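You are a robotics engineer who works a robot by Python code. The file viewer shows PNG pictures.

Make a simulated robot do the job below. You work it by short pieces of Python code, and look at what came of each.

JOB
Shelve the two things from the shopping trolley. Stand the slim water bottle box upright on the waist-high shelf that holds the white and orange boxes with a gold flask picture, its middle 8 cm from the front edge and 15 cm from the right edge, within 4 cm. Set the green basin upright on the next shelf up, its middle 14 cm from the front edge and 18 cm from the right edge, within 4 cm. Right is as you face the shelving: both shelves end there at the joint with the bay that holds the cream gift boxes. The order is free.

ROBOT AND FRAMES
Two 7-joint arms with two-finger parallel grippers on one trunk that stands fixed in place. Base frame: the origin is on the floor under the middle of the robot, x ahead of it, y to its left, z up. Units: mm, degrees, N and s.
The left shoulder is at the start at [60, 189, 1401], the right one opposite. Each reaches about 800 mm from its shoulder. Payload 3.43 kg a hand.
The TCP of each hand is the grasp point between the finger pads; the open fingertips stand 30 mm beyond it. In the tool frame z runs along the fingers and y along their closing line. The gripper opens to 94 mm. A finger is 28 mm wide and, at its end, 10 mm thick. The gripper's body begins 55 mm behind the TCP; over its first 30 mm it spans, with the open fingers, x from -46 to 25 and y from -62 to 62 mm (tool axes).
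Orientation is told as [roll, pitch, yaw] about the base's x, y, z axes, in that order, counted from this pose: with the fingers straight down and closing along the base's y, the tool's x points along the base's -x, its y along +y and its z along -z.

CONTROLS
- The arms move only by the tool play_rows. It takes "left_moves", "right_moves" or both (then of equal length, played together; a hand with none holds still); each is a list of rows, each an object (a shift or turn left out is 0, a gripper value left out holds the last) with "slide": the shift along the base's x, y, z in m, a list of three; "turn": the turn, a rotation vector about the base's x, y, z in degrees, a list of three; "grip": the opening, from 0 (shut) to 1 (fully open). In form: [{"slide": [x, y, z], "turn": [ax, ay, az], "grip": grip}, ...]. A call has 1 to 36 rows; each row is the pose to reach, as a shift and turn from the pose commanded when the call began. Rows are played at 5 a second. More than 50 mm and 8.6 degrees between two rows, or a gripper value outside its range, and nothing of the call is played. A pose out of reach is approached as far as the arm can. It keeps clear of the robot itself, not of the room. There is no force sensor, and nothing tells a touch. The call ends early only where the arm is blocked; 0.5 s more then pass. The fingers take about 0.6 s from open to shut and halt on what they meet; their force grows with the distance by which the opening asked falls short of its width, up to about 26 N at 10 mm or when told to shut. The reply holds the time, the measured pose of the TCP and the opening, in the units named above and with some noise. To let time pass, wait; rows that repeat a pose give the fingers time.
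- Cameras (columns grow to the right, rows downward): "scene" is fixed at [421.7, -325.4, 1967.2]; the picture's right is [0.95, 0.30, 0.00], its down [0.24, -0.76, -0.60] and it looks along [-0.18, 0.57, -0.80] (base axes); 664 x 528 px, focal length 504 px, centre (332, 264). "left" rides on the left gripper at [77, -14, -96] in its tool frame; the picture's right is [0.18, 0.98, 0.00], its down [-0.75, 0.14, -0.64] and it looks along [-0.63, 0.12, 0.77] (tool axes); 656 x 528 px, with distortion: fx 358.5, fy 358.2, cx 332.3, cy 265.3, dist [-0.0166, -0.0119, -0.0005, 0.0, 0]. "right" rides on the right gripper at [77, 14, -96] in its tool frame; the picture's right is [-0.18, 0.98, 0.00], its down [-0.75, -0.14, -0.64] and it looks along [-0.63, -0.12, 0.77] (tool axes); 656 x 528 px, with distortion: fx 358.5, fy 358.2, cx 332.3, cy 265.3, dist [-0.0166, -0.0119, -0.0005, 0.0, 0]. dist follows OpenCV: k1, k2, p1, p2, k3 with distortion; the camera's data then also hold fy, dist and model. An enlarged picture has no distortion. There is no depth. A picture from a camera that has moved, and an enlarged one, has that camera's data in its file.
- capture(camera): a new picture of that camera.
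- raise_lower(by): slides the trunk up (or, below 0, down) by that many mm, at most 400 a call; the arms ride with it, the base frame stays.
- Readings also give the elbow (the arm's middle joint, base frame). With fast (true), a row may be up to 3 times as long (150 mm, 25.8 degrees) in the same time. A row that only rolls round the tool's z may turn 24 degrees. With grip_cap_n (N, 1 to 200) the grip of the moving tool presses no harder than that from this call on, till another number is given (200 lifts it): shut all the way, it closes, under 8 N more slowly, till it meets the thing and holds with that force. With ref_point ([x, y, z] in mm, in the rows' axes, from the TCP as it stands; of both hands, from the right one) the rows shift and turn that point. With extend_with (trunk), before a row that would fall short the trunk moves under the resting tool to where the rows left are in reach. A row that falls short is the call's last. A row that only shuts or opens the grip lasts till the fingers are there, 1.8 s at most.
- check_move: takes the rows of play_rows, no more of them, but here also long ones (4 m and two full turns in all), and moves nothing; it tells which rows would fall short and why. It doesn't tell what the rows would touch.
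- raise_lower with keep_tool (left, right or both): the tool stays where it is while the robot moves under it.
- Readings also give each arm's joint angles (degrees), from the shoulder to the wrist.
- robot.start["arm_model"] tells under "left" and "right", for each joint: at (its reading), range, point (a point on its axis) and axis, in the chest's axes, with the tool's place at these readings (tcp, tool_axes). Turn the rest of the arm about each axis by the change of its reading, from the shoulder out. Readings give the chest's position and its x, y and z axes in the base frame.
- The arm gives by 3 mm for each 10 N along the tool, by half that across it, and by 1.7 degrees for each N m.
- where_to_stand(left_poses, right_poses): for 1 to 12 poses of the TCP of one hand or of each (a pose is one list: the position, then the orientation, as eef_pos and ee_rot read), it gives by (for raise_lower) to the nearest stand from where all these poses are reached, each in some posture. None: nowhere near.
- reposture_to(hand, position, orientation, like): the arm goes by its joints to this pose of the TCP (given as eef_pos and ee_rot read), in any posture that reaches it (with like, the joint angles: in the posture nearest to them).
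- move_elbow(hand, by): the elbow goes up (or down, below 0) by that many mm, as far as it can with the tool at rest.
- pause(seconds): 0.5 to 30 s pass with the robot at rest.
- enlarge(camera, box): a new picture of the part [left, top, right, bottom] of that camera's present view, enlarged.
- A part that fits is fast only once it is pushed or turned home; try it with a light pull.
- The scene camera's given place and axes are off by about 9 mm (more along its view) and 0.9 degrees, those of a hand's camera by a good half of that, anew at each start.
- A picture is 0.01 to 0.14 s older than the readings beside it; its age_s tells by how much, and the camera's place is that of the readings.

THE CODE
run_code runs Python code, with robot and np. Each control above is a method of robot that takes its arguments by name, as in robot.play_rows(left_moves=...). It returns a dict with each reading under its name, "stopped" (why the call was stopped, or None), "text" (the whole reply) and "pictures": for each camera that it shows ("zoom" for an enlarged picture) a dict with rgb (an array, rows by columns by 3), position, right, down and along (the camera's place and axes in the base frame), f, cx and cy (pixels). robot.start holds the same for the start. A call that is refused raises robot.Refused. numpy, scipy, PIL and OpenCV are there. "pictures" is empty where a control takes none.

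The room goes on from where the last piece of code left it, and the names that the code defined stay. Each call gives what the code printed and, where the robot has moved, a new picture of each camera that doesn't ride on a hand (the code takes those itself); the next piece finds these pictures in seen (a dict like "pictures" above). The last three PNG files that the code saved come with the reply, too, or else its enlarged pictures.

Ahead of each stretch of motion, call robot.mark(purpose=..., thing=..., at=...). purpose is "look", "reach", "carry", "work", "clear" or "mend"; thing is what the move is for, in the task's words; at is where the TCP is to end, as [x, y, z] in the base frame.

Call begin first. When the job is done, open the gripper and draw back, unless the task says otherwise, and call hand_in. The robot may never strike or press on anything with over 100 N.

Request:
begin()

```text
The code runs in /workdir/runs/start0.
time_s: 0.0
left_eef_pos: [283.1, 384.3, 1371.3]
left_ee_rot: [-0.1, 0.0, 0.0]
left_finger_gap: 93.9
left_joint angles: [41.1, 6.5, -3.3, 124.9, 0.0, 51.9, -41.1]
left_elbow: [106.9, 226.5, 1716.7]
right_eef_pos: [314.2, -253.6, 1370.0]
right_ee_rot: [0.0, 0.0, -0.1]
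right_finger_gap: 94.0
right_joint angles: [14.3, 0.7, -2.8, 131.4, 0.0, 50.7, -14.3]
right_elbow: [90.8, -194.1, 1722.8]
trunk travel left (down, up): [-973.0, 17.0]
chest position: [0.1, 0.5, 1398.9]
chest axes: [[1.0, 0.0, -0.0006], [0.0, 1.0, -0.0003], [0.0006, 0.0003, 1.0]]
at 0 s; pictures: scene
```

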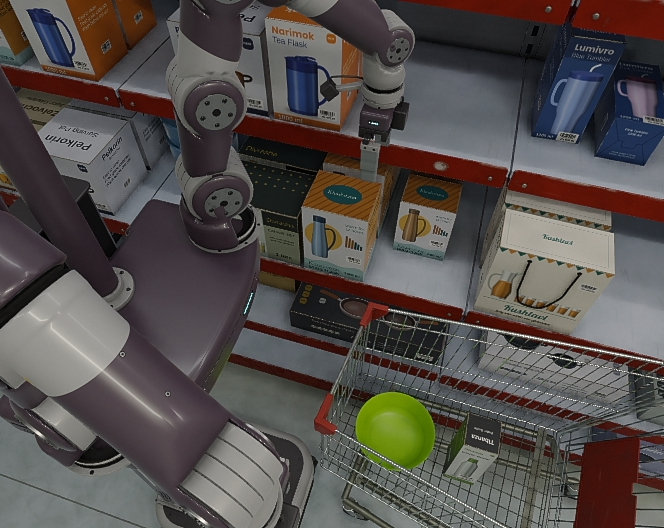

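```python
import json
from PIL import Image
print({k:(v if k not in('pictures','text') else '') for k,v in robot.start.items()})
print(robot.start['text'])
for c in ['left','right','scene']:
    r=robot.capture(camera=c)
    p=r['pictures'][c]
    print(c,{k:v for k,v in p.items() if k!='rgb'})
    Image.fromarray(p['rgb']).save(f'{c}0.png')
```

```text
{'stopped': None, 'text': '', 'time_s': 0.0, 'left_eef_pos': [283.1, 384.3, 1371.3], 'left_ee_rot': [-0.1, 0.0, 0.0], 'left_finger_gap': 93.9, 'left_joint angles': [41.1, 6.5, -3.3, 124.9, 0.0, 51.9, -41.1], 'left_elbow': [106.9, 226.5, 1716.7], 'right_eef_pos': [314.2, -253.6, 1370.0], 'right_ee_rot': [0.0, 0.0, -0.1], 'right_finger_gap': 94.0, 'right_joint angles': [14.3, 0.7, -2.8, 131.4, 0.0, 50.7, -14.3], 'right_elbow': [90.8, -194.1, 1722.8], 'trunk travel left (down, up)': [-973.0, 17.0], 'chest position': [0.1, 0.5, 1398.9], 'chest axes': [[1.0, 0.0, -0.0006], [0.0, 1.0, -0.0003], [0.0006, 0.0003, 1.0]], 'pictures': '', 'arm_model': {'left': {'at': [41.13, 6.46, -3.27, 124.85, 0.01, 51.93, -41.13], 'range': [[-129.0, 129.0], [-18.0, 155.0], [-26.0, 95.0], [2.0, 147.0], [-164.0, 164.0], [-115.0, 55.0], [-172.0, 172.0]], 'point': [[59.3, 188.4, -99.5], [59.2, 188.4, 0.5], [72.6, 200.1, 158.3], [105.2, 228.6, 314.9], [172.7, 287.5, 288.9], [281.9, 382.8, 175.7], [281.9, 382.9, 105.7]], 'axis': [[-0.0006, -0.0003, 1.0], [-0.6578, 0.7532, -0.0001], [-0.6578, 0.7532, -0.0001], [-0.6578, 0.7532, -0.0001], [-0.5935, -0.5183, 0.6157], [-0.6579, 0.7531, -0.0002], [-0.001, -0.0006, 1.0]], 'slides': [False, False, False, False, False, False, False], 'tcp': [282.1, 382.9, -29.3], 'tool_axes': [[-1.0, -0.0001, -0.001], [-0.0001, 1.0, 0.0006], [0.001, 0.0006, -1.0]]}, 'right': {'at': [14.33, 0.67, -2.77, 131.39, 0.0, 50.7, -14.33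], 'range': [[-129.0, 129.0], [-18.0, 155.0], [-26.0, 95.0], [2.0, 147.0], [-164.0, 164.0], [-115.0, 55.0], [-172.0, 172.0]], 'point': [[59.3, -189.3, -99.6], [59.2, -189.3, 0.4], [60.9, -189.8, 159.1], [88.8, -197.0, 319.1], [175.0, -219.0, 291.1], [313.0, -254.2, 174.7], [313.0, -254.2, 104.7]], 'axis': [[0.0006, 0.0003, -1.0], [0.2475, 0.9689, 0.0005], [0.2475, 0.9689, 0.0005], [0.2475, 0.9689, 0.0005], [0.7502, -0.1913, -0.6329], [0.2475, 0.9689, 0.0005], [0.0007, 0.0003, -1.0]], 'slides': [False, False, False, False, False, False, False], 'tcp': [313.1, -254.1, -30.3], 'tool_axes': [[-1.0, 0.0, -0.0007], [0.0, 1.0, 0.0003], [0.0007, 0.0003, -1.0]]}}}
time_s: 0.0
left_eef_pos: [283.1, 384.3, 1371.3]
left_ee_rot: [-0.1, 0.0, 0.0]
left_finger_gap: 93.9
left_joint angles: [41.1, 6.5, -3.3, 124.9, 0.0, 51.9, -41.1]
left_elbow: [106.9, 226.5, 1716.7]
right_eef_pos: [314.2, -253.6, 1370.0]
right_ee_rot: [0.0, 0.0, -0.1]
right_finger_gap: 94.0
right_joint angles: [14.3, 0.7, -2.8, 131.4, 0.0, 50.7, -14.3]
right_elbow: [90.8, -194.1, 1722.8]
trunk travel left (down, up): [-973.0, 17.0]
chest position: [0.1, 0.5, 1398.9]
chest axes: [[1.0, 0.0, -0.0006], [0.0, 1.0, -0.0003], [0.0006, 0.0003, 1.0]]
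left {'position': array([ 206.4,  369.8, 1466. ]), 'right': array([-1.851e-01,  9.827e-01,  3.000e-04]), 'down': array([0.7543, 0.1419, 0.6411]), 'along': array([ 0.63  ,  0.1189, -0.7675]), 'f': 358.5, 'cx': 332.3, 'cy': 265.3, 'fy': 358.2, 'dist': array([-0.0166, -0.0119, -0.0005,  0.    ,  0.    ]), 'model': 'radial', 'age_s': 0.041}
right {'position': array([ 237.2, -238.1, 1465.3]), 'right': array([ 1.848e-01,  9.828e-01, -9.000e-04]), 'down': array([ 0.7537, -0.1411,  0.6418]), 'along': array([ 0.6307, -0.1193, -0.7669]), 'f': 358.5, 'cx': 332.3, 'cy': 265.3, 'fy': 358.2, 'dist': array([-0.0166, -0.0119, -0.0005,  0.    ,  0.    ]), 'model': 'radial', 'age_s': 0.021}
scene {'position': array([ 421.7, -325.4, 1967.2]), 'right': array([0.9539, 0.3001, 0.    ]), 'down': array([ 0.2404, -0.7641, -0.5987]), 'along': array([-0.1797,  0.5711, -0.801 ]), 'f': 503.6, 'cx': 332.0, 'cy': 264.0, 'age_s': 0.123}
at 0 s; pictures: left0.png, right0.png, scene0.png
```

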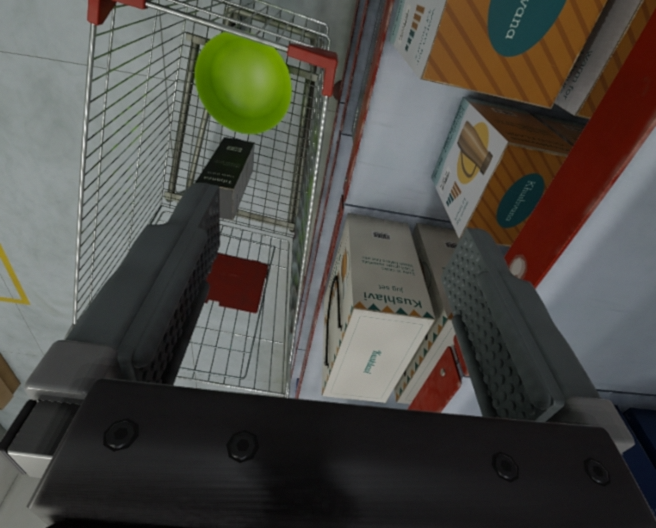

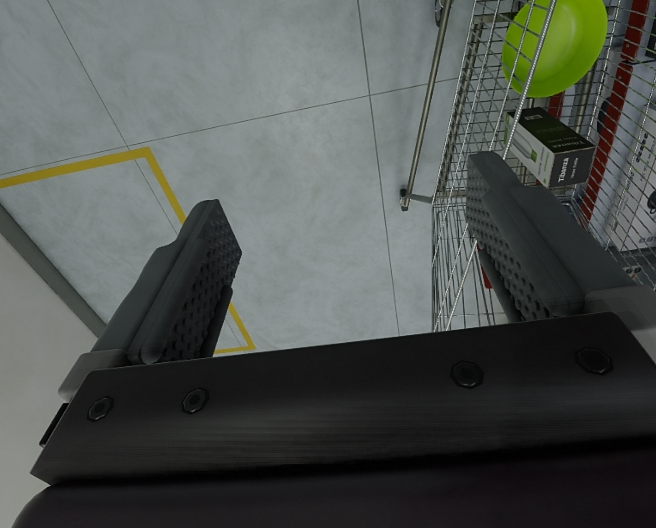

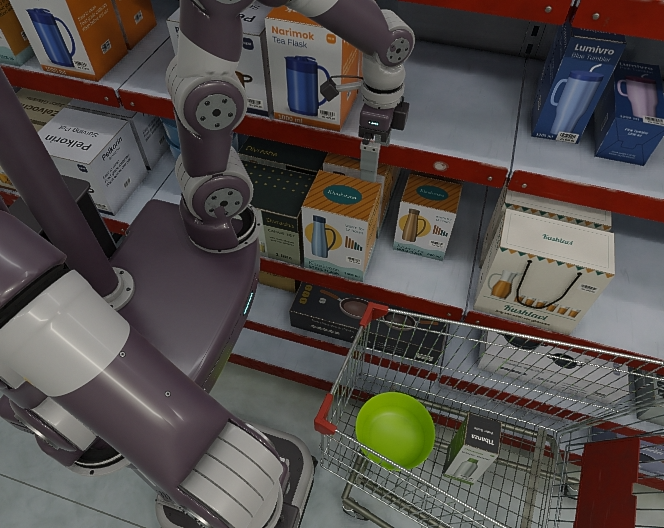

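```python
import cv2
P0={}
for c in ['left','right','scene']:
    P0[c]=robot.capture(camera=c)['pictures'][c]
Z={}
def zoom(name,cam,box):
    r=robot.enlarge(camera=cam,box=box)
    p=r['pictures']['zoom']; Z[name]=p
    Image.fromarray(p['rgb']).save(f'{name}.png')
    print(name,p['rgb'].shape,{k:v for k,v in p.items() if k!='rgb'})
    return p
zoom('s_tr','scene',[340,370,520,510])
zoom('s_sh1','scene',[290,130,550,340])
zoom('s_sh2','scene',[330,0,600,210])
```

```text
s_tr (528, 664, 3) {'position': array([ 421.7, -325.4, 1967.2]), 'right': array([0.9539, 0.3001, 0.    ]), 'down': array([ 0.2404, -0.7641, -0.5987]), 'along': array([-0.1797,  0.5711, -0.801 ]), 'f': 1857.6, 'cx': -29.5, 'cy': -385.2, 'age_s': 0.123}
s_sh1 (528, 664, 3) {'position': array([ 421.7, -325.4, 1967.2]), 'right': array([0.9539, 0.3001, 0.    ]), 'down': array([ 0.2404, -0.7641, -0.5987]), 'along': array([-0.1797,  0.5711, -0.801 ]), 'f': 1266.1, 'cx': 110.7, 'cy': 336.9, 'age_s': 0.123}
s_sh2 (528, 664, 3) {'position': array([ 421.7, -325.4, 1967.2]), 'right': array([0.9539, 0.3001, 0.    ]), 'down': array([ 0.2404, -0.7641, -0.5987]), 'along': array([-0.1797,  0.5711, -0.801 ]), 'f': 1238.4, 'cx': 4.9, 'cy': 649.2, 'age_s': 0.123}
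at 0 s; pictures: s_tr.png, s_sh1.png, s_sh2.png
```

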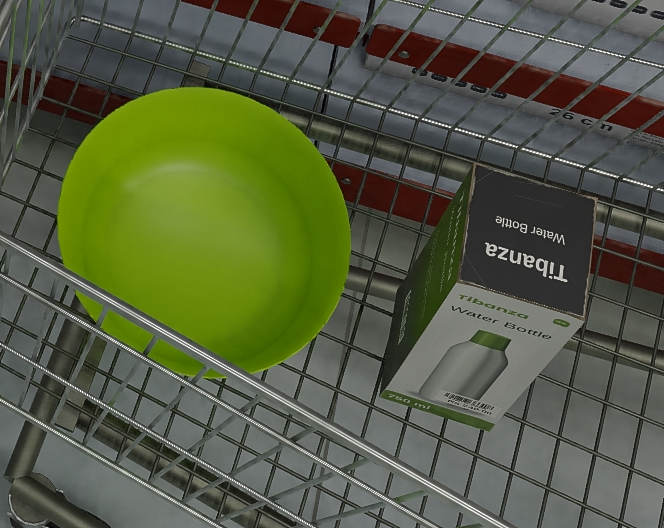

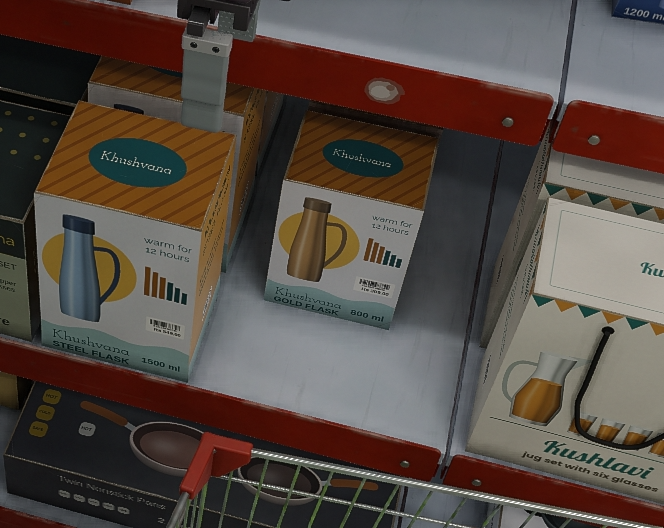

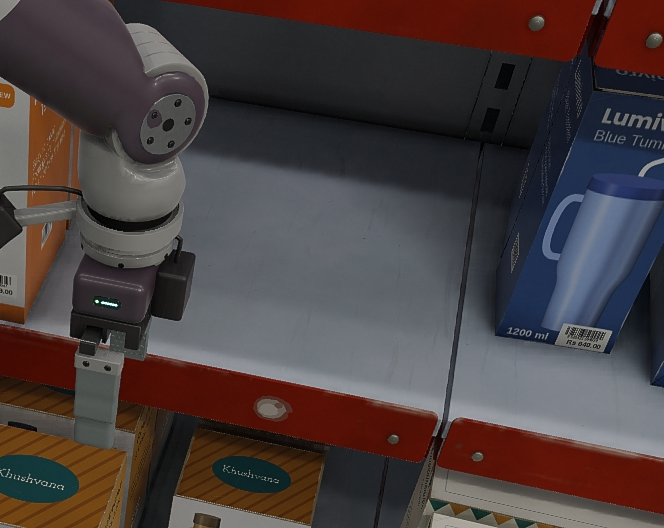

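```python
zoom('l_tr','left',[160,10,340,230])
zoom('l_sh','left',[320,60,600,330])
zoom('r_tr','right',[460,0,656,210])
```

```text
l_tr (527, 656, 3) {'position': array([ 206.4,  369.8, 1466. ]), 'right': array([-1.851e-01,  9.827e-01,  3.000e-04]), 'down': array([0.7543, 0.1419, 0.6411]), 'along': array([ 0.63  ,  0.1189, -0.7675]), 'f': 840.1, 'cx': 524.6, 'cy': 610.0, 'age_s': 0.041}
l_sh (527, 656, 3) {'position': array([ 206.4,  369.8, 1466. ]), 'right': array([-1.851e-01,  9.827e-01,  3.000e-04]), 'down': array([0.7543, 0.1419, 0.6411]), 'along': array([ 0.63  ,  0.1189, -0.7675]), 'f': 683.8, 'cx': 77.8, 'cy': 401.6, 'age_s': 0.041}
r_tr (527, 656, 3) {'position': array([ 237.2, -238.1, 1465.3]), 'right': array([ 1.848e-01,  9.828e-01, -9.000e-04]), 'down': array([ 0.7537, -0.1411,  0.6418]), 'along': array([ 0.6307, -0.1193, -0.7669]), 'f': 843.4, 'cx': -172.6, 'cy': 657.8, 'age_s': 0.021}
at 0 s; pictures: l_tr.png, l_sh.png, r_tr.png
```

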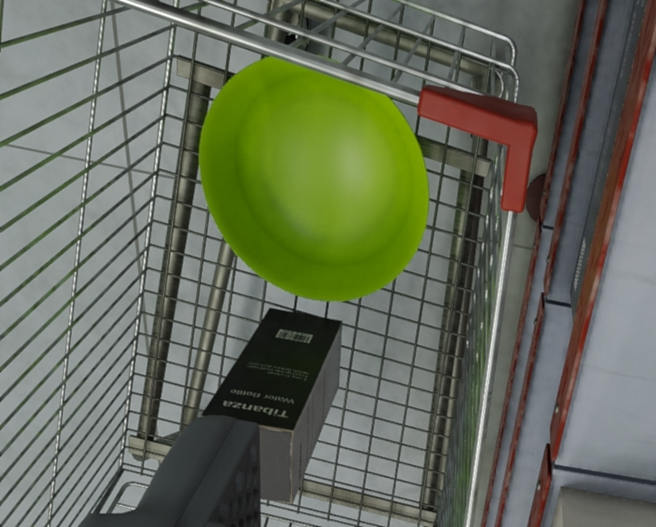

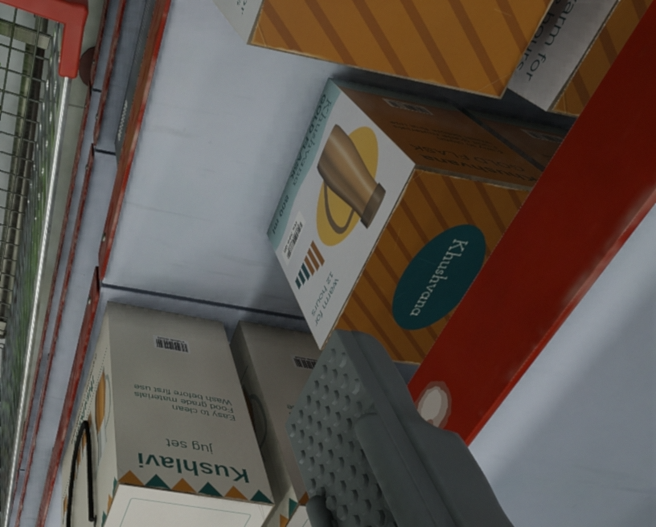

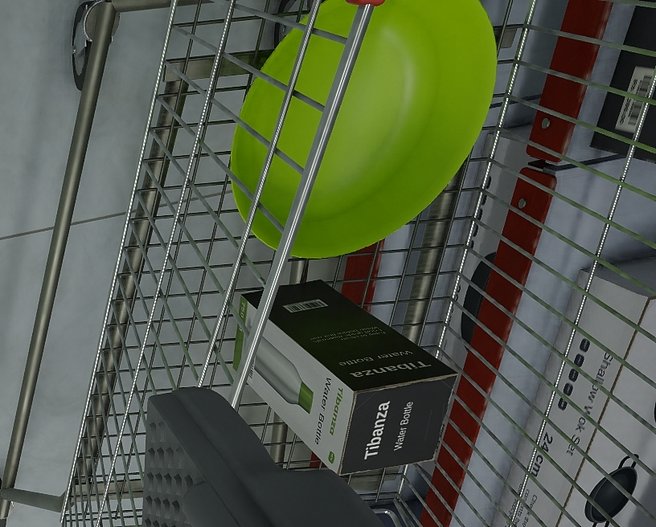

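```python
def ray(p,uv):
    u,v=uv
    if 'dist' in p and p.get('dist') is not None:
        K=np.array([[p['f'],0,p['cx']],[0,p.get('fy',p['f']),p['cy']],[0,0,1]])
        x,y=cv2.undistortPoints(np.array([[[u,v]]],float),K,np.array(p['dist'],float))[0,0]
    else:
        x=(u-p['cx'])/p['f']; y=(v-p['cy'])/p['f']
    d=np.array(p['along'])+x*np.array(p['right'])+y*np.array(p['down'])
    return np.array(p['position'],float),d/np.linalg.norm(d)
def tri(*obs):
    A=np.zeros((3,3));b=np.zeros(3);R=[]
    for p,uv in obs:
        if isinstance(p,str):p=Z[p]
        o,d=ray(p,uv);M=np.eye(3)-np.outer(d,d);A+=M;b+=M@o;R.append((o,M))
    X=np.linalg.solve(A,b)
    return X.round(1),[round(float(np.linalg.norm(M@(X-o))),1) for o,M in R]
def onz(p,uv,z):
    if isinstance(p,str):p=Z[p]
    o,d=ray(p,uv);return (o+d*(z-o[2])/d[2]).round(1)
def proj(p,X):
    if isinstance(p,str):p=Z[p]
    X=np.array(X,float)-p['position']
    x=X@p['right']/(X@p['along']);y=X@p['down']/(X@p['along'])
    if 'dist' in p and p.get('dist') is not None:
        k1,k2,p1,p2,k3=p['dist'];r2=x*x+y*y;s=1+k1*r2+k2*r2*r2+k3*r2**3
        x,y=x*s+2*p1*x*y+p2*(r2+2*x*x),y*s+p1*(r2+2*y*y)+2*p2*x*y
        return np.array([p['cx']+p['f']*x,p['cy']+p['fy']*y])
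    return np.array([p['cx']+p['f']*x,p['cy']+p['f']*y])
print('A',tri(('s_tr',(473,165)),('r_tr',(457,374)),('l_tr',(293,430))))
print('B',tri(('s_tr',(597,199)),('r_tr',(437,461)),('l_tr',(291,501))))
print('C',tri(('s_tr',(585,318)),('r_tr',(340,475))))
print('D',tri(('s_tr',(459,283)),('r_tr',(352,389)),('l_tr',(203,412))))
print("D'",tri(('s_tr',(381,395)),('r_tr',(241,294)),('l_tr',(270,308))))
print("A'",tri(('s_tr',(398,290)),('r_tr',(322,280)),('l_tr',(342,321))))
print('gold box')
print('bl',tri(('s_sh1',(264,299)),('l_sh',(330,79))))
print('br',tri(('s_sh1',(389,329)),('l_sh',(267,233))))
print('tl',tri(('s_sh1',(284,179)),('l_sh',(415,166))))
print('tr',tri(('s_sh1',(423,209)),('l_sh',(321,350))))
print('joint front',tri(('s_sh1',(445,455)),('l_sh',(101,284))))
print('sticker',tri(('s_sh1',(383,91)),('l_sh',(433,405))))
print('steel tr',tri(('s_sh1',(194,229)),('l_sh',(249,43))))
print('steel tr back',tri(('s_sh1',(234,135)),('l_sh',(501,97))))
print('cream top',tri(('s_sh1',(549,199)),('l_sh',(274,504))))
```

```text
A (array([608.3, 222. , 757.2]), [18.9, 14.1, 6.7])
B (array([687.4, 222.4, 761.5]), [19.5, 15.6, 4.9])
C (array([677.9, 129.3, 782.2]), [15.6, 15.6])
D (array([609.9, 141. , 751.5]), [16.6, 14.1, 4.2])
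D' (array([609.1, 140.8, 487.5]), [20.3, 16.7, 5.4])
A' (array([607.9, 223.3, 491.1]), [22.1, 17.3, 6.2])
gold box
bl (array([324.1, 618. , 806.2]), [11.1, 11.1])
br (array([470.2, 608.7, 821.2]), [11.6, 11.6])
tl (array([ 324.5,  612. , 1017.2]), [11.1, 11.1])
tr (array([ 466.9,  602.2, 1031.2]), [11.7, 11.7])
joint front (array([555.9, 455.7, 826.3]), [11.3, 11.3])
sticker (array([ 400. ,  593.3, 1178.7]), [10.9, 10.9])
steel tr (array([ 265.1,  468.9, 1067.7]), [10.5, 10.5])
steel tr back (array([ 267.2,  616. , 1059.4]), [11.4, 11.4])
cream top (array([ 574.1,  589.2, 1095.9]), [12.2, 12.2])
at 0 s; pictures: none, as the robot has not moved
```

```python
zoom('s_c','scene',[300,290,480,450])
zoom('l_c','left',[70,0,350,120])
zoom('r_c','right',[380,0,600,120])
```

```text
s_c (528, 664, 3) {'position': array([ 421.7, -325.4, 1967.2]), 'right': array([0.9539, 0.3001, 0.    ]), 'down': array([ 0.2404, -0.7641, -0.5987]), 'along': array([-0.1797,  0.5711, -0.801 ]), 'f': 1661.8, 'cx': 140.6, 'cy': -85.8, 'age_s': 0.123}
l_c (527, 656, 3) {'position': array([ 206.4,  369.8, 1466. ]), 'right': array([-1.851e-01,  9.827e-01,  3.000e-04]), 'down': array([0.7543, 0.1419, 0.6411]), 'along': array([ 0.63  ,  0.1189, -0.7675]), 'f': 812.0, 'cx': 615.2, 'cy': 641.3, 'age_s': 0.041}
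r_c (527, 656, 3) {'position': array([ 237.2, -238.1, 1465.3]), 'right': array([ 1.848e-01,  9.828e-01, -9.000e-04]), 'down': array([ 0.7537, -0.1411,  0.6418]), 'along': array([ 0.6307, -0.1193, -0.7669]), 'f': 1023.5, 'cx': -136.6, 'cy': 808.2, 'age_s': 0.021}
at 0 s; pictures: s_c.png, l_c.png, r_c.png
```

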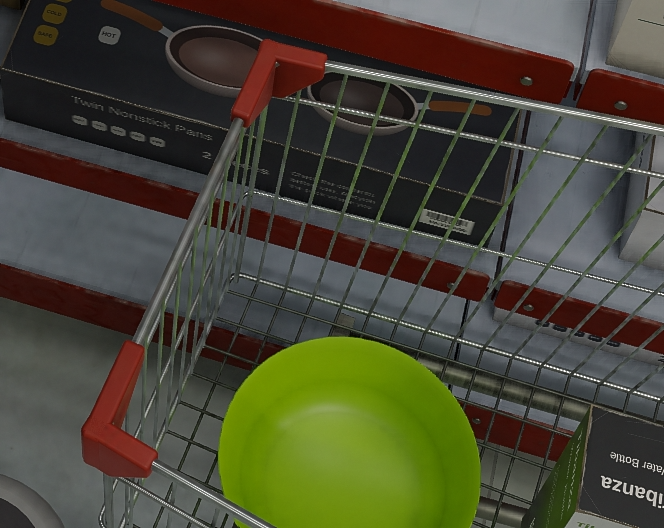

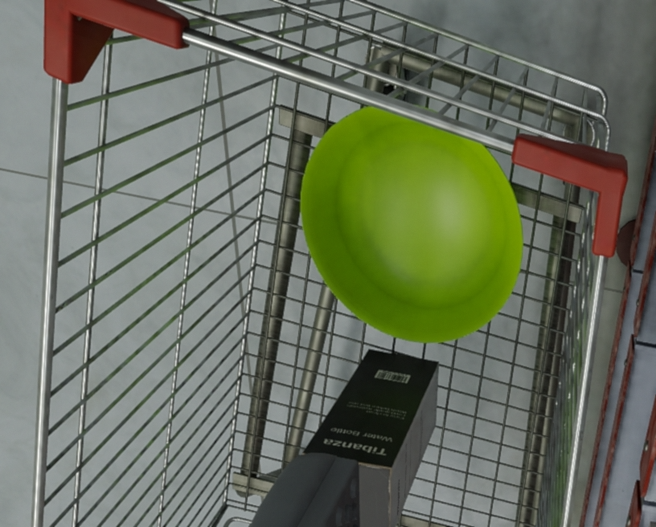

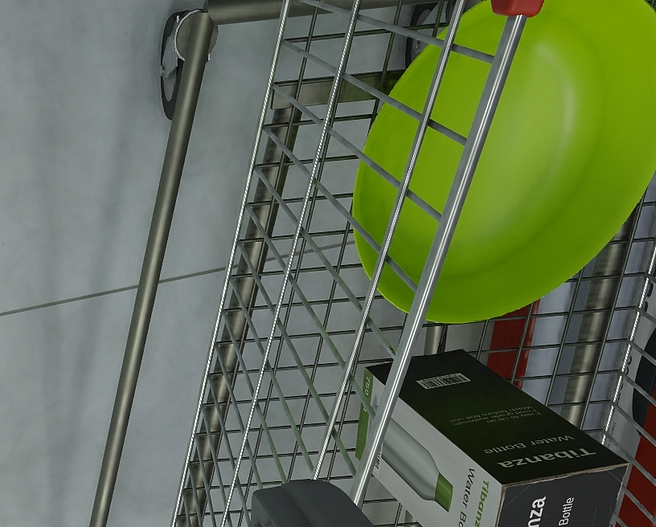

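```python
zoom('s_g','scene',[310,70,440,195])
zoom('l_f','left',[130,160,530,420])
zoom('s_rt','scene',[440,300,664,528])
```

```text
s_g (528, 664, 3) {'position': array([ 421.7, -325.4, 1967.2]), 'right': array([0.9539, 0.3001, 0.    ]), 'down': array([ 0.2404, -0.7641, -0.5987]), 'along': array([-0.1797,  0.5711, -0.801 ]), 'f': 2127.1, 'cx': 150.4, 'cy': 819.5, 'age_s': 0.123}
l_f (527, 656, 3) {'position': array([ 206.4,  369.8, 1466. ]), 'right': array([-1.851e-01,  9.827e-01,  3.000e-04]), 'down': array([0.7543, 0.1419, 0.6411]), 'along': array([ 0.63  ,  0.1189, -0.7675]), 'f': 580.8, 'cx': 331.8, 'cy': 222.6, 'age_s': 0.041}
s_rt (528, 664, 3) {'position': array([ 421.7, -325.4, 1967.2]), 'right': array([0.9539, 0.3001, 0.    ]), 'down': array([ 0.2404, -0.7641, -0.5987]), 'along': array([-0.1797,  0.5711, -0.801 ]), 'f': 1166.2, 'cx': -104.8, 'cy': -83.4, 'age_s': 0.123}
at 0 s; pictures: s_g.png, l_f.png, s_rt.png
```

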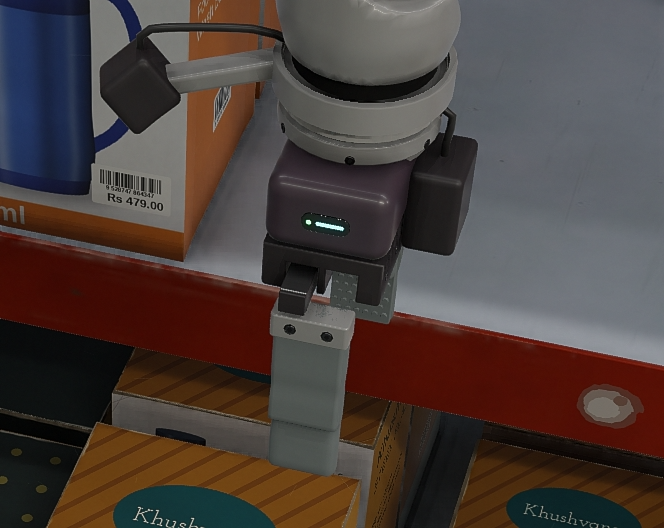

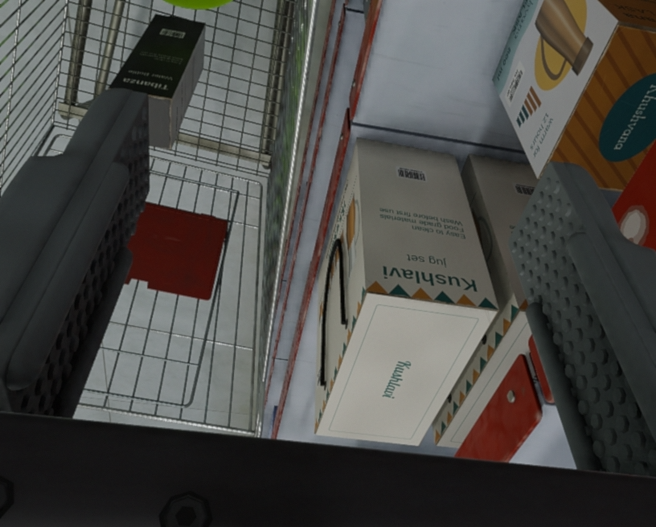

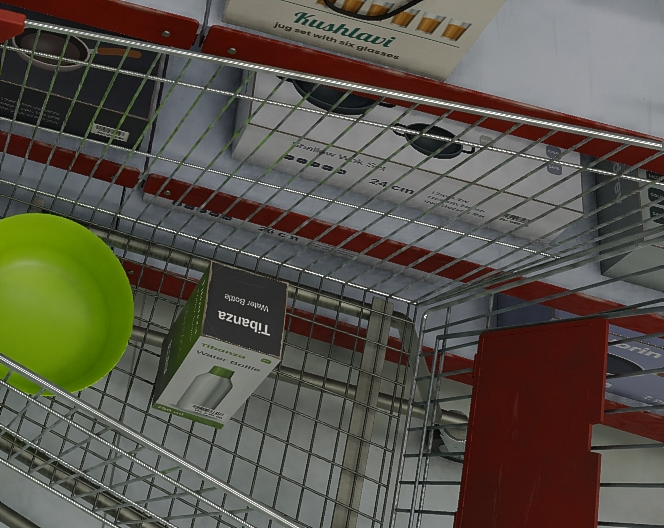

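```python
from scipy.optimize import least_squares
from scipy.spatial.transform import Rotation as Ro
Z['S0']=P0['scene'];Z['L0']=P0['left'];Z['R0']=P0['right']
def camof(n): return {'s':'scene','l':'left','r':'right'}[n[0].lower()]
def corr(p,c):
    # c: 6 numbers, shift (mm) and turn (deg) in the camera's own axes
    A=np.stack([p['right'],p['down'],p['along']],1)
    U,_,Vt=np.linalg.svd(A);A=U@Vt
    B=A@Ro.from_rotvec(c[3:],degrees=True).as_matrix()
    q=dict(p);q['position']=np.array(p['position'])+A@c[:3];q['right'],q['down'],q['along']=B.T
    return q
OBS={
'A':[('s_tr',(473,165)),('r_tr',(457,374)),('l_tr',(293,430))],
'B':[('s_tr',(597,199)),('r_tr',(437,461)),('l_tr',(291,501))],
'C':[('s_tr',(585,318)),('r_tr',(340,475))],
'D':[('s_tr',(459,283)),('r_tr',(352,389)),('l_tr',(203,412))],
'D0':[('s_tr',(381,395)),('r_tr',(241,294)),('l_tr',(270,308))],
'A0':[('s_tr',(398,290)),('r_tr',(322,280)),('l_tr',(342,321))],
'gbl':[('s_sh1',(264,299)),('l_sh',(330,79))],
'gbr':[('s_sh1',(389,329)),('l_sh',(267,233))],
'gtl':[('s_sh1',(284,179)),('l_sh',(415,166))],
'gtr':[('s_sh1',(423,209)),('l_sh',(321,350))],
'joint':[('s_sh1',(445,455)),('l_sh',(101,284))],
'stick':[('s_sh1',(383,91)),('l_sh',(433,405))],
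'str':[('s_sh1',(194,229)),('l_sh',(249,43))],
'strb':[('s_sh1',(234,135)),('l_sh',(501,97))],
'cbl':[('s_sh1',(549,199)),('l_f',(498,309))],
'cfl':[('S0',(494,247)),('l_f',(367,291))],
'cfr':[('S0',(613,277)),('l_f',(316,434))],
'cbr':[('S0',(613,233)),('l_f',(418,446))],
'T1':[('s_c',(238,123)),('l_c',(514,147))],
'T2':[('s_c',(325,67)),('l_c',(604,256))],
'T3':[('s_c',(134,349)),('l_c',(185,36))],
'T4':[('s_c',(155,466)),('l_c',(62,80)),('r_c',(517,15))],
'b1':[('s_c',(451,286)),('r_tr',(546,124))],
'b2':[('s_c',(529,308)),('r_tr',(522,203))],
'b3':[('s_sh1',(593,140)),('l_f',(511,396))],
}
KNOWN=[('s_g',(302,470),(283.1,331,1342),3.0)]
SAMEZ=[('A','B'),('A','C'),('A','D'),('A0','D0'),('gbl','gbr'),('gtl','gtr'),('gbl','joint'),('str','strb'),('cbl','cfl'),('cbl','cfr'),('cbl','cbr'),('b1','b2'),('T1','T3')]
VERT=[('A','A0'),('D','D0'),('gbl','gtl'),('gbr','gtr')]
CAL={c:np.zeros(6) for c in['scene','left','right']}
def BA(verbose=True):
    global CAL,PT
    names=list(OBS);cams=['scene','left','right']
    X0=np.concatenate([np.zeros(18)]+[tri(*OBS[n])[0] for n in names])
    def res(x):
        C={c:x[6*i:6*i+6] for i,c in enumerate(cams)}
        Pn={n:x[18+3*i:21+3*i] for i,n in enumerate(names)}
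        r=[];cache={}
        def G(n):
            if n not in cache: cache[n]=corr(Z[n],C[camof(n)])
            return cache[n]
        for n in names:
            for im,uv in OBS[n]:
                sig=max(1.0,0.5*Z[im]['f']/P0[camof(im)]['f'])
                r+=list((proj(G(im),Pn[n])-uv)/sig)
        for im,uv,X,s in KNOWN:
            p=G(im);dist=np.linalg.norm(np.array(X)-p['position'])
            r+=list((proj(p,X)-uv)*dist/p['f']/s)
        for a,b in SAMEZ: r.append((Pn[a][2]-Pn[b][2])/1.5)
        for a,b in VERT: r+=list((Pn[a][:2]-Pn[b][:2])/1.5)
        for c,(sp,sr) in zip(cams,[(6,.55),(3,.3),(3,.3)]):
            r+=list(C[c][:3]/sp)+list(C[c][3:]/sr)
        return np.array(r)
    s=least_squares(res,X0,loss='soft_l1',f_scale=2.0)
    CAL={c:s.x[6*i:6*i+6] for i,c in enumerate(cams)}
    PT={n:s.x[18+3*i:21+3*i] for i,n in enumerate(names)}
    if verbose:
        print('cost',s.cost,{c:CAL[c].round(2) for c in cams})
        for n in names: print(n,PT[n].round(1),[ (proj(Cm(im),PT[n])-uv).round(1).tolist() for im,uv in OBS[n]])
def Cm(n): return corr(Z[n],CAL[camof(n)])
BA()
print(proj(Cm('s_g'),(283.1,331,1342)),proj(Cm('s_g'),Cm('L0')['position']))
```

```text
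cost 40.1954379105263 {'scene': array([-2.21, -3.94,  0.04,  0.71,  0.32,  0.02]), 'left': array([-1.69, -5.92, -1.79, -0.03, -0.05, -0.11]), 'right': array([ 0.09,  1.59,  3.3 ,  0.14, -0.76, -0.03])}
A [608.  223.5 756.3] [[0.6, 0.0], [0.3, -0.5], [0.0, -0.2]]
B [688.3 224.2 758. ] [[-1.2, -0.7], [-2.3, -1.0], [1.4, 1.9]]
C [689.7 144.4 756.1] [[-0.4, -0.7], [-0.3, 0.4]]
D [607.2 141.3 754.7] [[-4.8, 0.9], [1.1, 0.6], [-0.3, 1.1]]
D0 [606.8 141.5 491.3] [[-0.4, 0.4], [0.3, 0.4], [-0.1, 0.1]]
A0 [607.1 224.4 491.5] [[0.7, -0.3], [-0.8, -0.4], [-0.1, 0.5]]
gbl [319.5 603.4 849.8] [[0.3, -0.2], [-0.5, -0.2]]
gbr [462.3 602.4 849.7] [[-0.6, 0.1], [-0.0, 0.3]]
gtl [ 319.8  602.4 1043.5] [[-0.5, 0.4], [0.4, 0.3]]
gtr [ 462.2  602.3 1043.9] [[-0.0, 0.9], [0.3, 0.1]]
joint [547.  455.5 849.6] [[0.4, -0.4], [-0.2, -0.3]]
stick [ 397.3  596.7 1185. ] [[-0.9, 1.8], [0.4, 0.5]]
str [ 263.8  463.3 1095.4] [[4.4, 0.3], [0.0, -0.7]]
strb [ 264.1  598.9 1094.5] [[-0.4, -1.6], [-0.3, 0.0]]
cbl [ 568.9  590.6 1106.6] [[-1.2, -1.3], [-0.6, 1.1]]
cfl [ 563.9  466.8 1107.7] [[4.4, -0.6], [-0.1, -1.2]]
cfr [ 807.9  462.3 1106.7] [[1.1, -2.2], [-0.5, -0.9]]
cbr [ 810.   585.1 1107.6] [[0.7, 0.2], [0.2, -0.7]]
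T1 [302.3 319.3 862.9] [[0.2, -0.7], [-0.2, -0.0]]
T2 [355.  387.3 864.5] [[1.0, -0.3], [-0.1, -0.4]]
T3 [281.6 121.4 863.4] [[1.3, 0.4], [0.1, -0.4]]
T4 [317.9  45.7 865.8] [[-1.7, 0.8], [0.2, -0.1], [0.5, 0.6]]
b1 [509.5 445.9 442.7] [[1.5, 0.9], [0.1, -0.7]]
b2 [584.6 446.  442.5] [[-0.9, 0.2], [0.3, 0.5]]
b3 [ 586.8  591.4 1185.2] [[0.0, -0.1], [-0.0, -0.0]]
[296.24966969 476.5874854 ] [137.32711011 146.52339099]
at 0 s; pictures: none, as the robot has not moved
```

```python
def gmask(p):
    h=cv2.cvtColor(p['rgb'],cv2.COLOR_RGB2HSV)
    m=((h[...,0]>28)&(h[...,0]<50)&(h[...,1]>150)&(h[...,2]>60)).astype(np.uint8)
    m=cv2.morphologyEx(m,cv2.MORPH_OPEN,np.ones((5,5),np.uint8))
    return m
def hullpts(n,keep=None):
    m=gmask(Z[n]);N,lab,st,_=cv2.connectedComponentsWithStats(m)
    big=[i for i in range(1,N) if st[i,4]>600]
    m=np.isin(lab,big).astype(np.uint8)
    cs,_=cv2.findContours(m,cv2.RETR_EXTERNAL,cv2.CHAIN_APPROX_NONE)
    pts=np.concatenate(cs)[:,0]
    if keep is not None: pts=pts[keep(pts)]
    h=cv2.convexHull(pts)[:,0]
    H,W=m.shape
    h=h[(h[:,0]>2)&(h[:,1]>2)&(h[:,0]<W-3)&(h[:,1]<H-3)]
    return h
HP={'s_tr':hullpts('s_tr',lambda p:p[:,0]<360),'l_tr':hullpts('l_tr',lambda p:p[:,1]<304),'r_tr':hullpts('r_tr',lambda p:p[:,1]<265)}
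HP['l_tr']=HP['l_tr'][HP['l_tr'][:,1]>105]
def rimres(x,HP):
    r=[]
    for n,h in HP.items():
        p=Cm(n)
        for uv in h:
            o,d=ray(p,uv);X=o+d*(x[2]-o[2])/d[2]
            r.append(np.hypot(X[0]-x[0],X[1]-x[1])-x[3])
    return np.array(r)
s=least_squares(rimres,[430,190,580,110],args=(HP,),loss='soft_l1');print(s.x,np.abs(s.fun).mean(),np.abs(s.fun).max())
RIM=s.x
def ony(p,uv,y):
    o,d=ray(p,uv);return (o+d*(y-o[1])/d[1]).round(1)
print('mid shelf front top edge',[onz(Cm('s_sh1'),uv,850) for uv in [(0,336),(200,388),(430,447),(455,456),(660,509)]])
print('mid joint',[onz(Cm('s_sh1'),uv,850) for uv in [(446,452),(470,320),(500,145)]])
print('mid joint L',[onz(Cm('l_sh'),uv,850) for uv in [(104,286),(300,319)]])
print('mid edge L',[onz(Cm('l_sh'),uv,850) for uv in [(170,5),(105,275),(80,385)]])
print('upper beam top/bot',[ony(Cm('s_sh2'),uv,594) for uv in [(0,329),(200,371),(425,410),(0,378),(425,462),(460,419)]])
print('upper beam top L',[ony(Cm('l_sh'),uv,594) for uv in [(656,205),(470,443),(640,15),(410,385)]])
print('top beam',[ony(Cm('s_sh2'),uv,594) for uv in [(230,10),(570,61),(536,23),(654,40)]])
print('upper joint',[onz(Cm('s_sh2'),uv,1210) for uv in [(444,420),(462,280),(483,143),(210,98)]])
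print('narimok',[onz(Cm('s_sh2'),uv,1210) for uv in [(24,323),(75,210)]],[onz(Cm('s_g'),uv,1210) for uv in [(183,260),(265,95)]])
print('rail +y',[onz(Cm('s_rt'),uv,864) for uv in [(30,22),(330,84),(660,149)]])
print('rail -y',[onz(Cm('s_rt'),uv,864) for uv in [(0,357),(295,526)]])
print('rail L',[tri((Cm('s_rt'),(330,84)),(Cm('l_c'),(570,520)))])
print('floor',[onz(Cm('s_c'),uv,491) for uv in [(235,275),(640,415)]],[onz(Cm('l_c'),uv,491) for uv in [(283,10),(225,515),(600,95)]])
```

```text
[447.69894011 202.13194281 561.57738756 111.64397621] 0.5487954341233836 3.955159738566408
mid shelf front top edge [array([ 50.5, 462.5, 850. ]), array([281.3, 460.7, 850. ]), array([530.2, 459.7, 850. ]), array([556.7, 456.5, 850. ]), array([763.5, 455.3, 850. ])]
mid joint [array([547.1, 458.6, 850. ]), array([547.9, 642.6, 850. ]), array([547.1, 937.3, 850. ])]
mid joint L [array([548.7, 459.2, 850. ]), array([549. , 672.1, 850. ])]
mid edge L [array([291.8, 457.2, 850. ]), array([536.1, 457.6, 850. ]), array([680.6, 459.4, 850. ])]
upper beam top/bot [array([ 132.3,  594. , 1218.4]), array([ 326.5,  594. , 1216.3]), array([ 530.1,  594. , 1223.3]), array([ 132.3,  594. , 1158.7]), array([ 546. ,  594. , 1164.1]), array([ 561.4,  594. , 1221.1])]
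upper beam top L [array([ 265.3,  594. , 1225.4]), array([ 388.3,  594. , 1223.9]), array([ 215. ,  594. , 1159.7]), array([ 401.2,  594. , 1163.3])]
top beam [array([ 305.7,  594. , 1542. ]), array([ 542.5,  594. , 1541.6]), array([ 512.7,  594. , 1563.1]), array([ 589.1,  594. , 1563.1])]
upper joint [array([ 549.8,  601.9, 1210. ]), array([ 548.4,  818.1, 1210. ]), array([ 550.3, 1083.8, 1210. ]), array([ 236.8, 1085.8, 1210. ])]
narimok [array([ 148.5,  619.9, 1210. ]), array([ 145.6,  817.8, 1210. ])] [array([ 148.6,  619.2, 1210. ]), array([ 150.6,  786.3, 1210. ])]
rail +y [array([359.4, 391.3, 864. ]), array([686.3, 411.3, 864. ]), array([1020.4,  435.5,  864. ])]
rail -y [array([416.9,  25.9, 864. ]), array([691.9, -36. , 864. ])]
rail L [(array([662.4, 422.4, 791.7]), [47.7, 47.7])]
floor [array([304.6, 371.3, 491. ]), array([693.5, 348.5, 491. ])] [array([294.,  63., 491.]), array([877.9, -55.5, 491. ]), array([304.2, 369.6, 491. ])]
at 0 s; pictures: none, as the robot has not moved
```

```python
def enh(n):
    im=Z[n]['rgb'].astype(float);m=gmask(Z[n])>0
    g=cv2.GaussianBlur(im[...,1],(0,0),1.5)
    lo,hi=np.percentile(g[m],[2,99.5])
    o=np.clip((g-lo)/(hi-lo),0,1)*255
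    Image.fromarray(o.astype(np.uint8)).save(n+'_e.png')
zoom('s_b','scene',[345,385,445,480]);zoom('r_b','right',[490,0,620,105]);zoom('l_b','left',[185,22,305,142])
for n in['s_b','r_b','l_b']:enh(n)
```

```text
s_b (528, 664, 3) {'position': array([ 421.7, -325.4, 1967.2]), 'right': array([0.9539, 0.3001, 0.    ]), 'down': array([ 0.2404, -0.7641, -0.5987]), 'along': array([-0.1797,  0.5711, -0.801 ]), 'f': 2798.8, 'cx': -18.1, 'cy': -672.5, 'age_s': 0.123}
r_b (527, 656, 3) {'position': array([ 237.2, -238.1, 1465.3]), 'right': array([ 1.848e-01,  9.828e-01, -9.000e-04]), 'down': array([ 0.7537, -0.1411,  0.6418]), 'along': array([ 0.6307, -0.1193, -0.7669]), 'f': 1645.5, 'cx': -725.2, 'cy': 1269.4, 'age_s': 0.021}
l_b (527, 656, 3) {'position': array([ 206.4,  369.8, 1466. ]), 'right': array([-1.851e-01,  9.827e-01,  3.000e-04]), 'down': array([0.7543, 0.1419, 0.6411]), 'along': array([ 0.63  ,  0.1189, -0.7675]), 'f': 1530.6, 'cx': 705.7, 'cy': 1055.0, 'age_s': 0.041}
at 0 s; pictures: s_b_e.png, r_b_e.png, l_b_e.png
```

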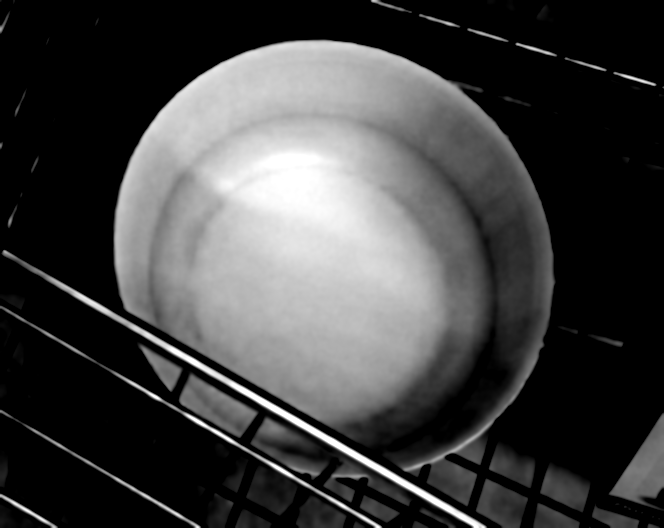

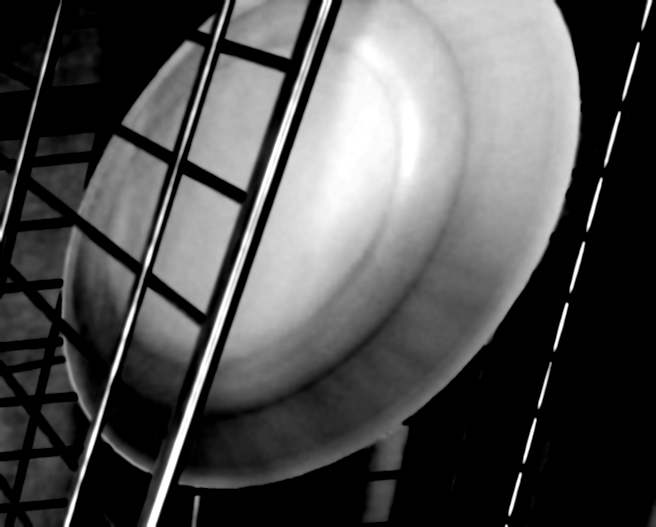

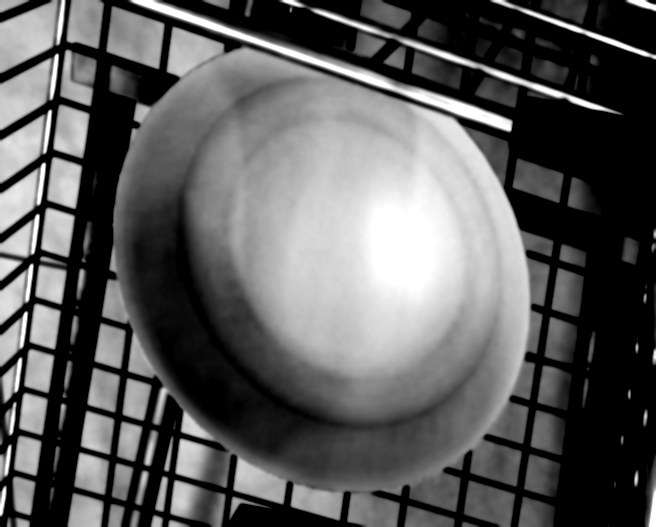

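```python
R1={'s_b':[(310,114),(400,139),(460,197),(494,290),(151,270),(175,184),(240,127)],
    'r_b':[(440,35),(466,120),(447,220),(400,303),(310,380),(230,411)],
    'l_b':[(184,210),(200,310),(270,395),(360,425),(450,390),(220,115)]}
R2={'s_b':[(310,167),(390,195),(446,300),(195,260),(230,193)],
    'r_b':[(370,62),(399,140),(378,240),(320,312)],
    'l_b':[(330,118),(243,180),(250,280),(350,378),(440,340),(420,150)]}
def fitring(H):
    s=least_squares(lambda x:rimres([RIM[0],RIM[1],x[0],x[1]],H),[510,80]);print('fixed centre',s.x,np.abs(s.fun).mean())
    s=least_squares(lambda x:rimres(x,H),[RIM[0],RIM[1],510,80]);print('free',s.x,np.abs(s.fun).mean())
fitring(R1);fitring(R2)
zoom('s_bx','scene',[435,403,515,490]);zoom('r_bx','right',[500,100,602,196]);zoom('l_bx','left',[185,130,275,225])
```

```text
fixed centre [512.23549622  88.96273407] 0.7983499785601672
free [447.097606   202.41510782 512.71682168  88.82604378] 0.7107829959830861
fixed centre [493.53259092  67.50321526] 1.8177790254850446
free [447.21162179 205.58233319 490.98577644  66.86945683] 1.4650716106660653
s_bx (528, 664, 3) {'position': array([ 421.7, -325.4, 1967.2]), 'right': array([0.9539, 0.3001, 0.    ]), 'down': array([ 0.2404, -0.7641, -0.5987]), 'along': array([-0.1797,  0.5711, -0.801 ]), 'f': 3056.1, 'cx': -535.9, 'cy': -843.6, 'age_s': 0.123}
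r_bx (527, 656, 3) {'position': array([ 237.2, -238.1, 1465.3]), 'right': array([ 1.848e-01,  9.828e-01, -9.000e-04]), 'down': array([ 0.7537, -0.1411,  0.6418]), 'along': array([ 0.6307, -0.1193, -0.7669]), 'f': 1906.2, 'cx': -852.3, 'cy': 897.6, 'age_s': 0.021}
l_bx (527, 656, 3) {'position': array([ 206.4,  369.8, 1466. ]), 'right': array([-1.851e-01,  9.827e-01,  3.000e-04]), 'down': array([0.7543, 0.1419, 0.6411]), 'along': array([ 0.63  ,  0.1189, -0.7675]), 'f': 1971.4, 'cx': 893.0, 'cy': 748.9, 'age_s': 0.041}
at 0 s; pictures: s_bx.png, r_bx.png, l_bx.png
```

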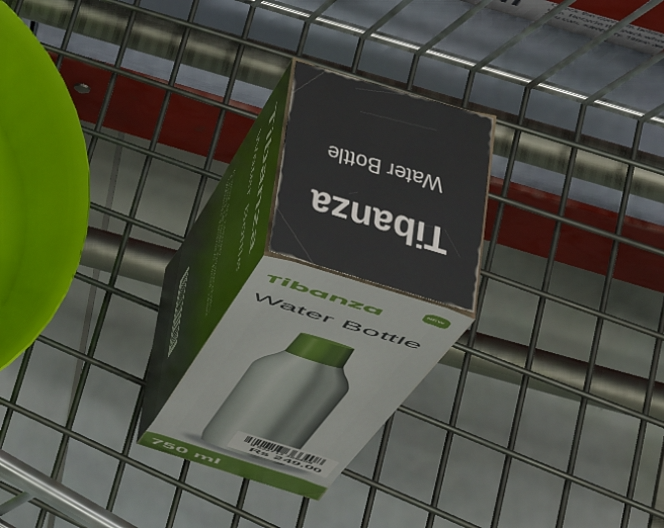

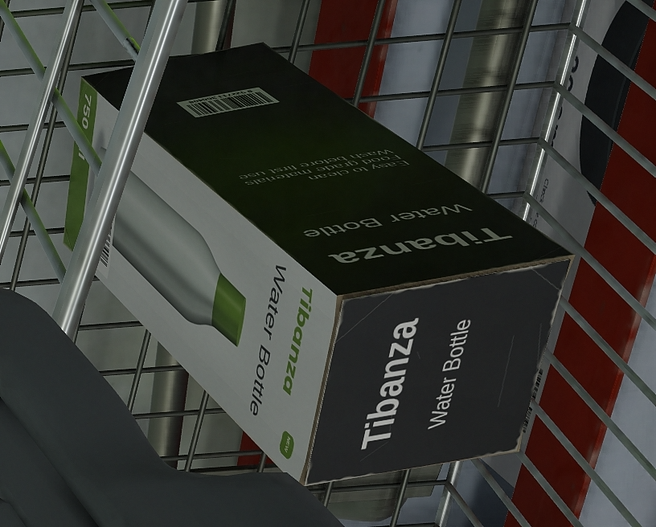

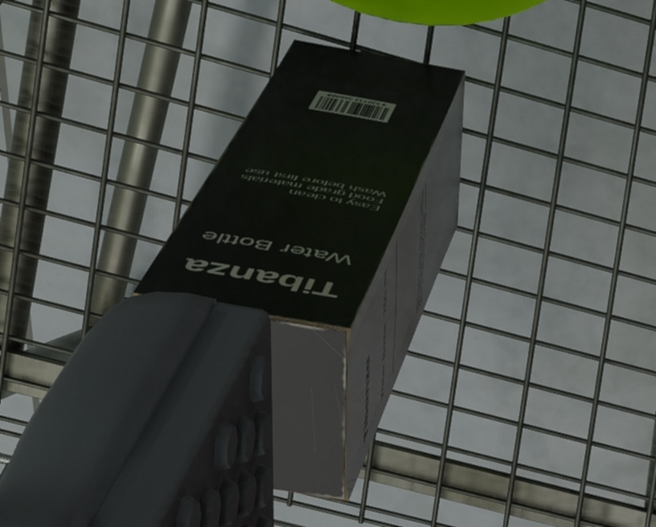

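```python
OBS['A']=[('s_bx',(292,58)),('r_bx',(573,255)),('l_bx',(349,329))]
OBS['B']=[('s_bx',(496,116)),('r_bx',(520,451)),('l_bx',(346,499))]
OBS['C']=[('s_bx',(475,316)),('r_bx',(305,486))]
OBS['D']=[('s_bx',(266,254)),('r_bx',(340,295)),('l_bx',(132,295))]
OBS['D0']=[('s_bx',(138,441)),('r_bx',(83,77)),('l_bx',(294,41))]
OBS['A0']=[('s_bx',(166,265)),('r_bx',(263,43)),('l_bx',(465,70))]
OBS['C0']=[('s_bx',(319,500)),('r_bx',(64,243))]
VERT.append(('C','C0'));SAMEZ.append(('C0','D0'))
BA()
for a,b in[('A','B'),('B','C'),('C','D'),('D','A'),('A0','D0'),('C0','D0')]:
    d=PT[b]-PT[a];print(a,b,np.linalg.norm(d).round(1),np.degrees(np.arctan2(d[1],d[0])).round(1))
AM=robot.start['arm_model']['left']
def fk(q,chest=(0,0,1399.)):
    R=np.eye(3);t=np.zeros(3);pts=[]
    for i in range(7):
        p=np.array(AM['point'][i]);a=np.array(AM['axis'][i]);a=a/np.linalg.norm(a)
        pts.append(R@p+t)
        Ri=Ro.from_rotvec(a*(q[i]-AM['at'][i]),degrees=True).as_matrix()
        t=R@(p-Ri@p)+t;R=R@Ri
    tcp=R@np.array(AM['tcp'])+t;T=R@np.array(AM['tool_axes']).T
    return np.array(pts)+chest,tcp+chest,T
print(fk(AM['at']))
print(fk([0,90,0,2,0,0,0]))
```

```text
cost 31.864372162652174 {'scene': array([-2.02, -2.24,  2.7 ,  0.83,  0.33, -0.08]), 'left': array([-0.98, -6.49, -1.23, -0.08,  0.01, -0.04]), 'right': array([-0.65,  2.65,  2.07,  0.16, -0.58,  0.01])}
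A [606.9 225.8 760.2] [[-0.4, 0.4], [1.6, -0.5], [-0.5, 0.2]]
B [688.1 226.1 760.4] [[-1.7, 0.4], [-0.7, -0.3], [0.9, 1.8]]
C [688.8 144.7 760.3] [[-0.0, -1.1], [-1.8, 0.8]]
D [607.3 143.3 760.5] [[-2.8, 0.3], [0.1, 1.1], [1.3, -0.1]]
D0 [606.6 143.8 493.8] [[0.5, 0.6], [-0.6, -0.4], [0.0, 0.9]]
A0 [606.1 226.8 493.8] [[1.0, 1.7], [0.0, -1.5], [-1.1, 1.8]]
gbl [319.3 604.2 851.3] [[0.3, -0.3], [-0.5, -0.2]]
gbr [461.7 603.2 851.3] [[-0.6, 0.2], [-0.0, 0.3]]
gtl [ 319.6  603.1 1044.3] [[-0.4, 0.4], [0.4, 0.2]]
gtr [ 461.6  603.  1044.7] [[-0.0, 1.1], [0.4, 0.1]]
joint [546.2 456.8 851.1] [[0.2, -0.5], [-0.2, -0.1]]
stick [ 396.7  597.  1185.6] [[-0.9, 1.8], [0.4, 0.5]]
str [ 263.7  464.3 1095.6] [[4.5, 0.2], [-0.0, -0.7]]
strb [ 264.   599.7 1094.8] [[-0.1, -1.5], [-0.3, -0.0]]
cbl [ 568.   591.2 1107.3] [[-1.3, -1.1], [-0.5, 1.2]]
cfl [ 562.8  467.6 1108.4] [[4.2, -0.6], [-0.1, -1.2]]
cfr [ 806.5  463.1 1107.3] [[1.0, -2.0], [-0.5, -0.8]]
cbr [ 808.7  585.7 1108.4] [[0.7, 0.4], [0.2, -0.7]]
T1 [302.3 321.  862.9] [[0.1, -0.5], [-0.2, -0.0]]
T2 [354.8 388.9 865. ] [[0.9, -0.2], [-0.1, -0.3]]
T3 [281.6 123.4 863.2] [[0.8, 0.3], [0.1, -0.3]]
T4 [317.8  47.9 865.7] [[-2.4, 0.4], [0.2, 0.1], [0.4, 0.6]]
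b1 [508.7 448.1 446.5] [[1.1, 0.2], [-0.1, -0.6]]
b2 [583.7 448.2 446.3] [[-1.1, -0.4], [0.0, 0.6]]
b3 [ 585.9  591.9 1185.7] [[-0.1, 0.1], [0.0, 0.1]]
C0 [689.4 143.9 493.8] [[0.4, -1.4], [-0.1, -1.0]]
A B 81.1 0.2
B C 81.4 -89.5
C D 81.6 -179.0
D A 82.5 90.3
A0 D0 83.0 -89.7
C0 D0 82.8 -180.0
(array([[  59.3,  188.4, 1299.5],
       [  59.2,  188.4, 1399.5],
       [  72.6,  200.1, 1557.3],
       [ 105.2,  228.6, 1713.9],
       [ 172.7,  287.5, 1687.9],
       [ 281.9,  382.8, 1574.7],
       [ 281.9,  382.9, 1504.7]]), array([ 282.1,  382.9, 1369.7]), array([[-1.e+00, -1.e-04,  1.e-03],
       [-1.e-04,  1.e+00,  6.e-04],
       [-1.e-03,  6.e-04, -1.e+00]]))
(array([[  59.3       ,  188.4       , 1299.5       ],
       [  59.22960432,  188.41890735, 1399.50002343],
       [ 218.02911609,  188.40665961, 1399.5701098 ],
       [ 376.794366  ,  188.43128667, 1365.04237002],
       [ 464.53197434,  188.38730183, 1396.72154533],
       [ 648.32985309,  188.35565207, 1390.45187512],
       [ 718.28810951,  188.45181034, 1388.03462212]]), array([ 853.21090267,  188.38315518, 1383.46568645]), array([[-3.43249202e-02, -7.62062213e-05,  9.99411406e-01],
       [ 4.52393656e-04,  1.00000008e+00,  9.17092907e-05],
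       [-9.99411129e-01,  4.55877917e-04, -3.43248281e-02]]))
at 0 s; pictures: none, as the robot has not moved
```

```python
R0m=np.diag([-1.,1,-1])
def Rof(rpy): return Ro.from_euler('xyz',rpy,degrees=True).as_matrix()@R0m
def rpyof(R): return Ro.from_matrix(R@R0m.T).as_euler('xyz',degrees=True)
def Rz(a): return Ro.from_euler('z',a,degrees=True).as_matrix()
def Ry(a): return Ro.from_euler('y',a,degrees=True).as_matrix()
def Rx(a): return Ro.from_euler('x',a,degrees=True).as_matrix()
def draw(n,polys,name,p=None,scale=1):
    im=Z[n]['rgb'].copy();p=p or Cm(n)
    if scale!=1: im=cv2.resize(im,None,fx=scale,fy=scale,interpolation=cv2.INTER_CUBIC)
    for pts,col in polys:
        uv=np.array([proj(p,X) for X in pts])*scale
        cv2.polylines(im,[(uv*8).astype(np.int32)],False,col,1,cv2.LINE_AA,3)
    Image.fromarray(im).save(name)
def fingers(pos,R,gap):
    out=[]
    for s in(-1,1):
        out.append([pos+R@np.array([x,s*gap/2,z]) for x,z in[(14,-20),(14,30),(-14,30),(-14,-20)]])
    return out
pos0=np.array(robot.start['left_eef_pos']);Rs=Rof(robot.start['left_ee_rot'])
F=fingers(pos0,Rs,94)
draw('L0',[(f,(255,255,0)) for f in F],'f_cal.png',scale=2)
draw('L0',[(f,(255,0,0)) for f in F],'f_nom.png',p=Z['L0'],scale=2)
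print('chest',[onz(Cm('S0'),uv,1290) for uv in[(248,295),(225,350),(255,260)]])
print('floor +y',[onz(Cm('s_rt'),uv,494) for uv in[(0,183),(200,243),(415,303)]])
Rg=Ry(-30)@R0m;print(Rg,rpyof(Rg))
Rp=Rz(90)@Rg
print(robot.where_to_stand(left_poses=[[648,185,735,*rpyof(Rg)],[600,185,1160,*rpyof(Rg)],[398,538,1093,*rpyof(Rp)]])['text'])
```

```text
chest [array([ 156.5,   74.3, 1290. ]), array([ 162.9,  -27.7, 1290. ]), array([ 139.5,  144.3, 1290. ])]
floor +y [array([360., 370., 494.]), array([631.3, 366.7, 494. ]), array([904.3, 369.4, 494. ])]
[[-0.8660254  0.         0.5      ]
 [ 0.         1.         0.       ]
 [-0.5        0.        -0.8660254]] [  0. -30.   0.]
by: -300.0
at 0 s; pictures: scene, f_cal.png, f_nom.png
```

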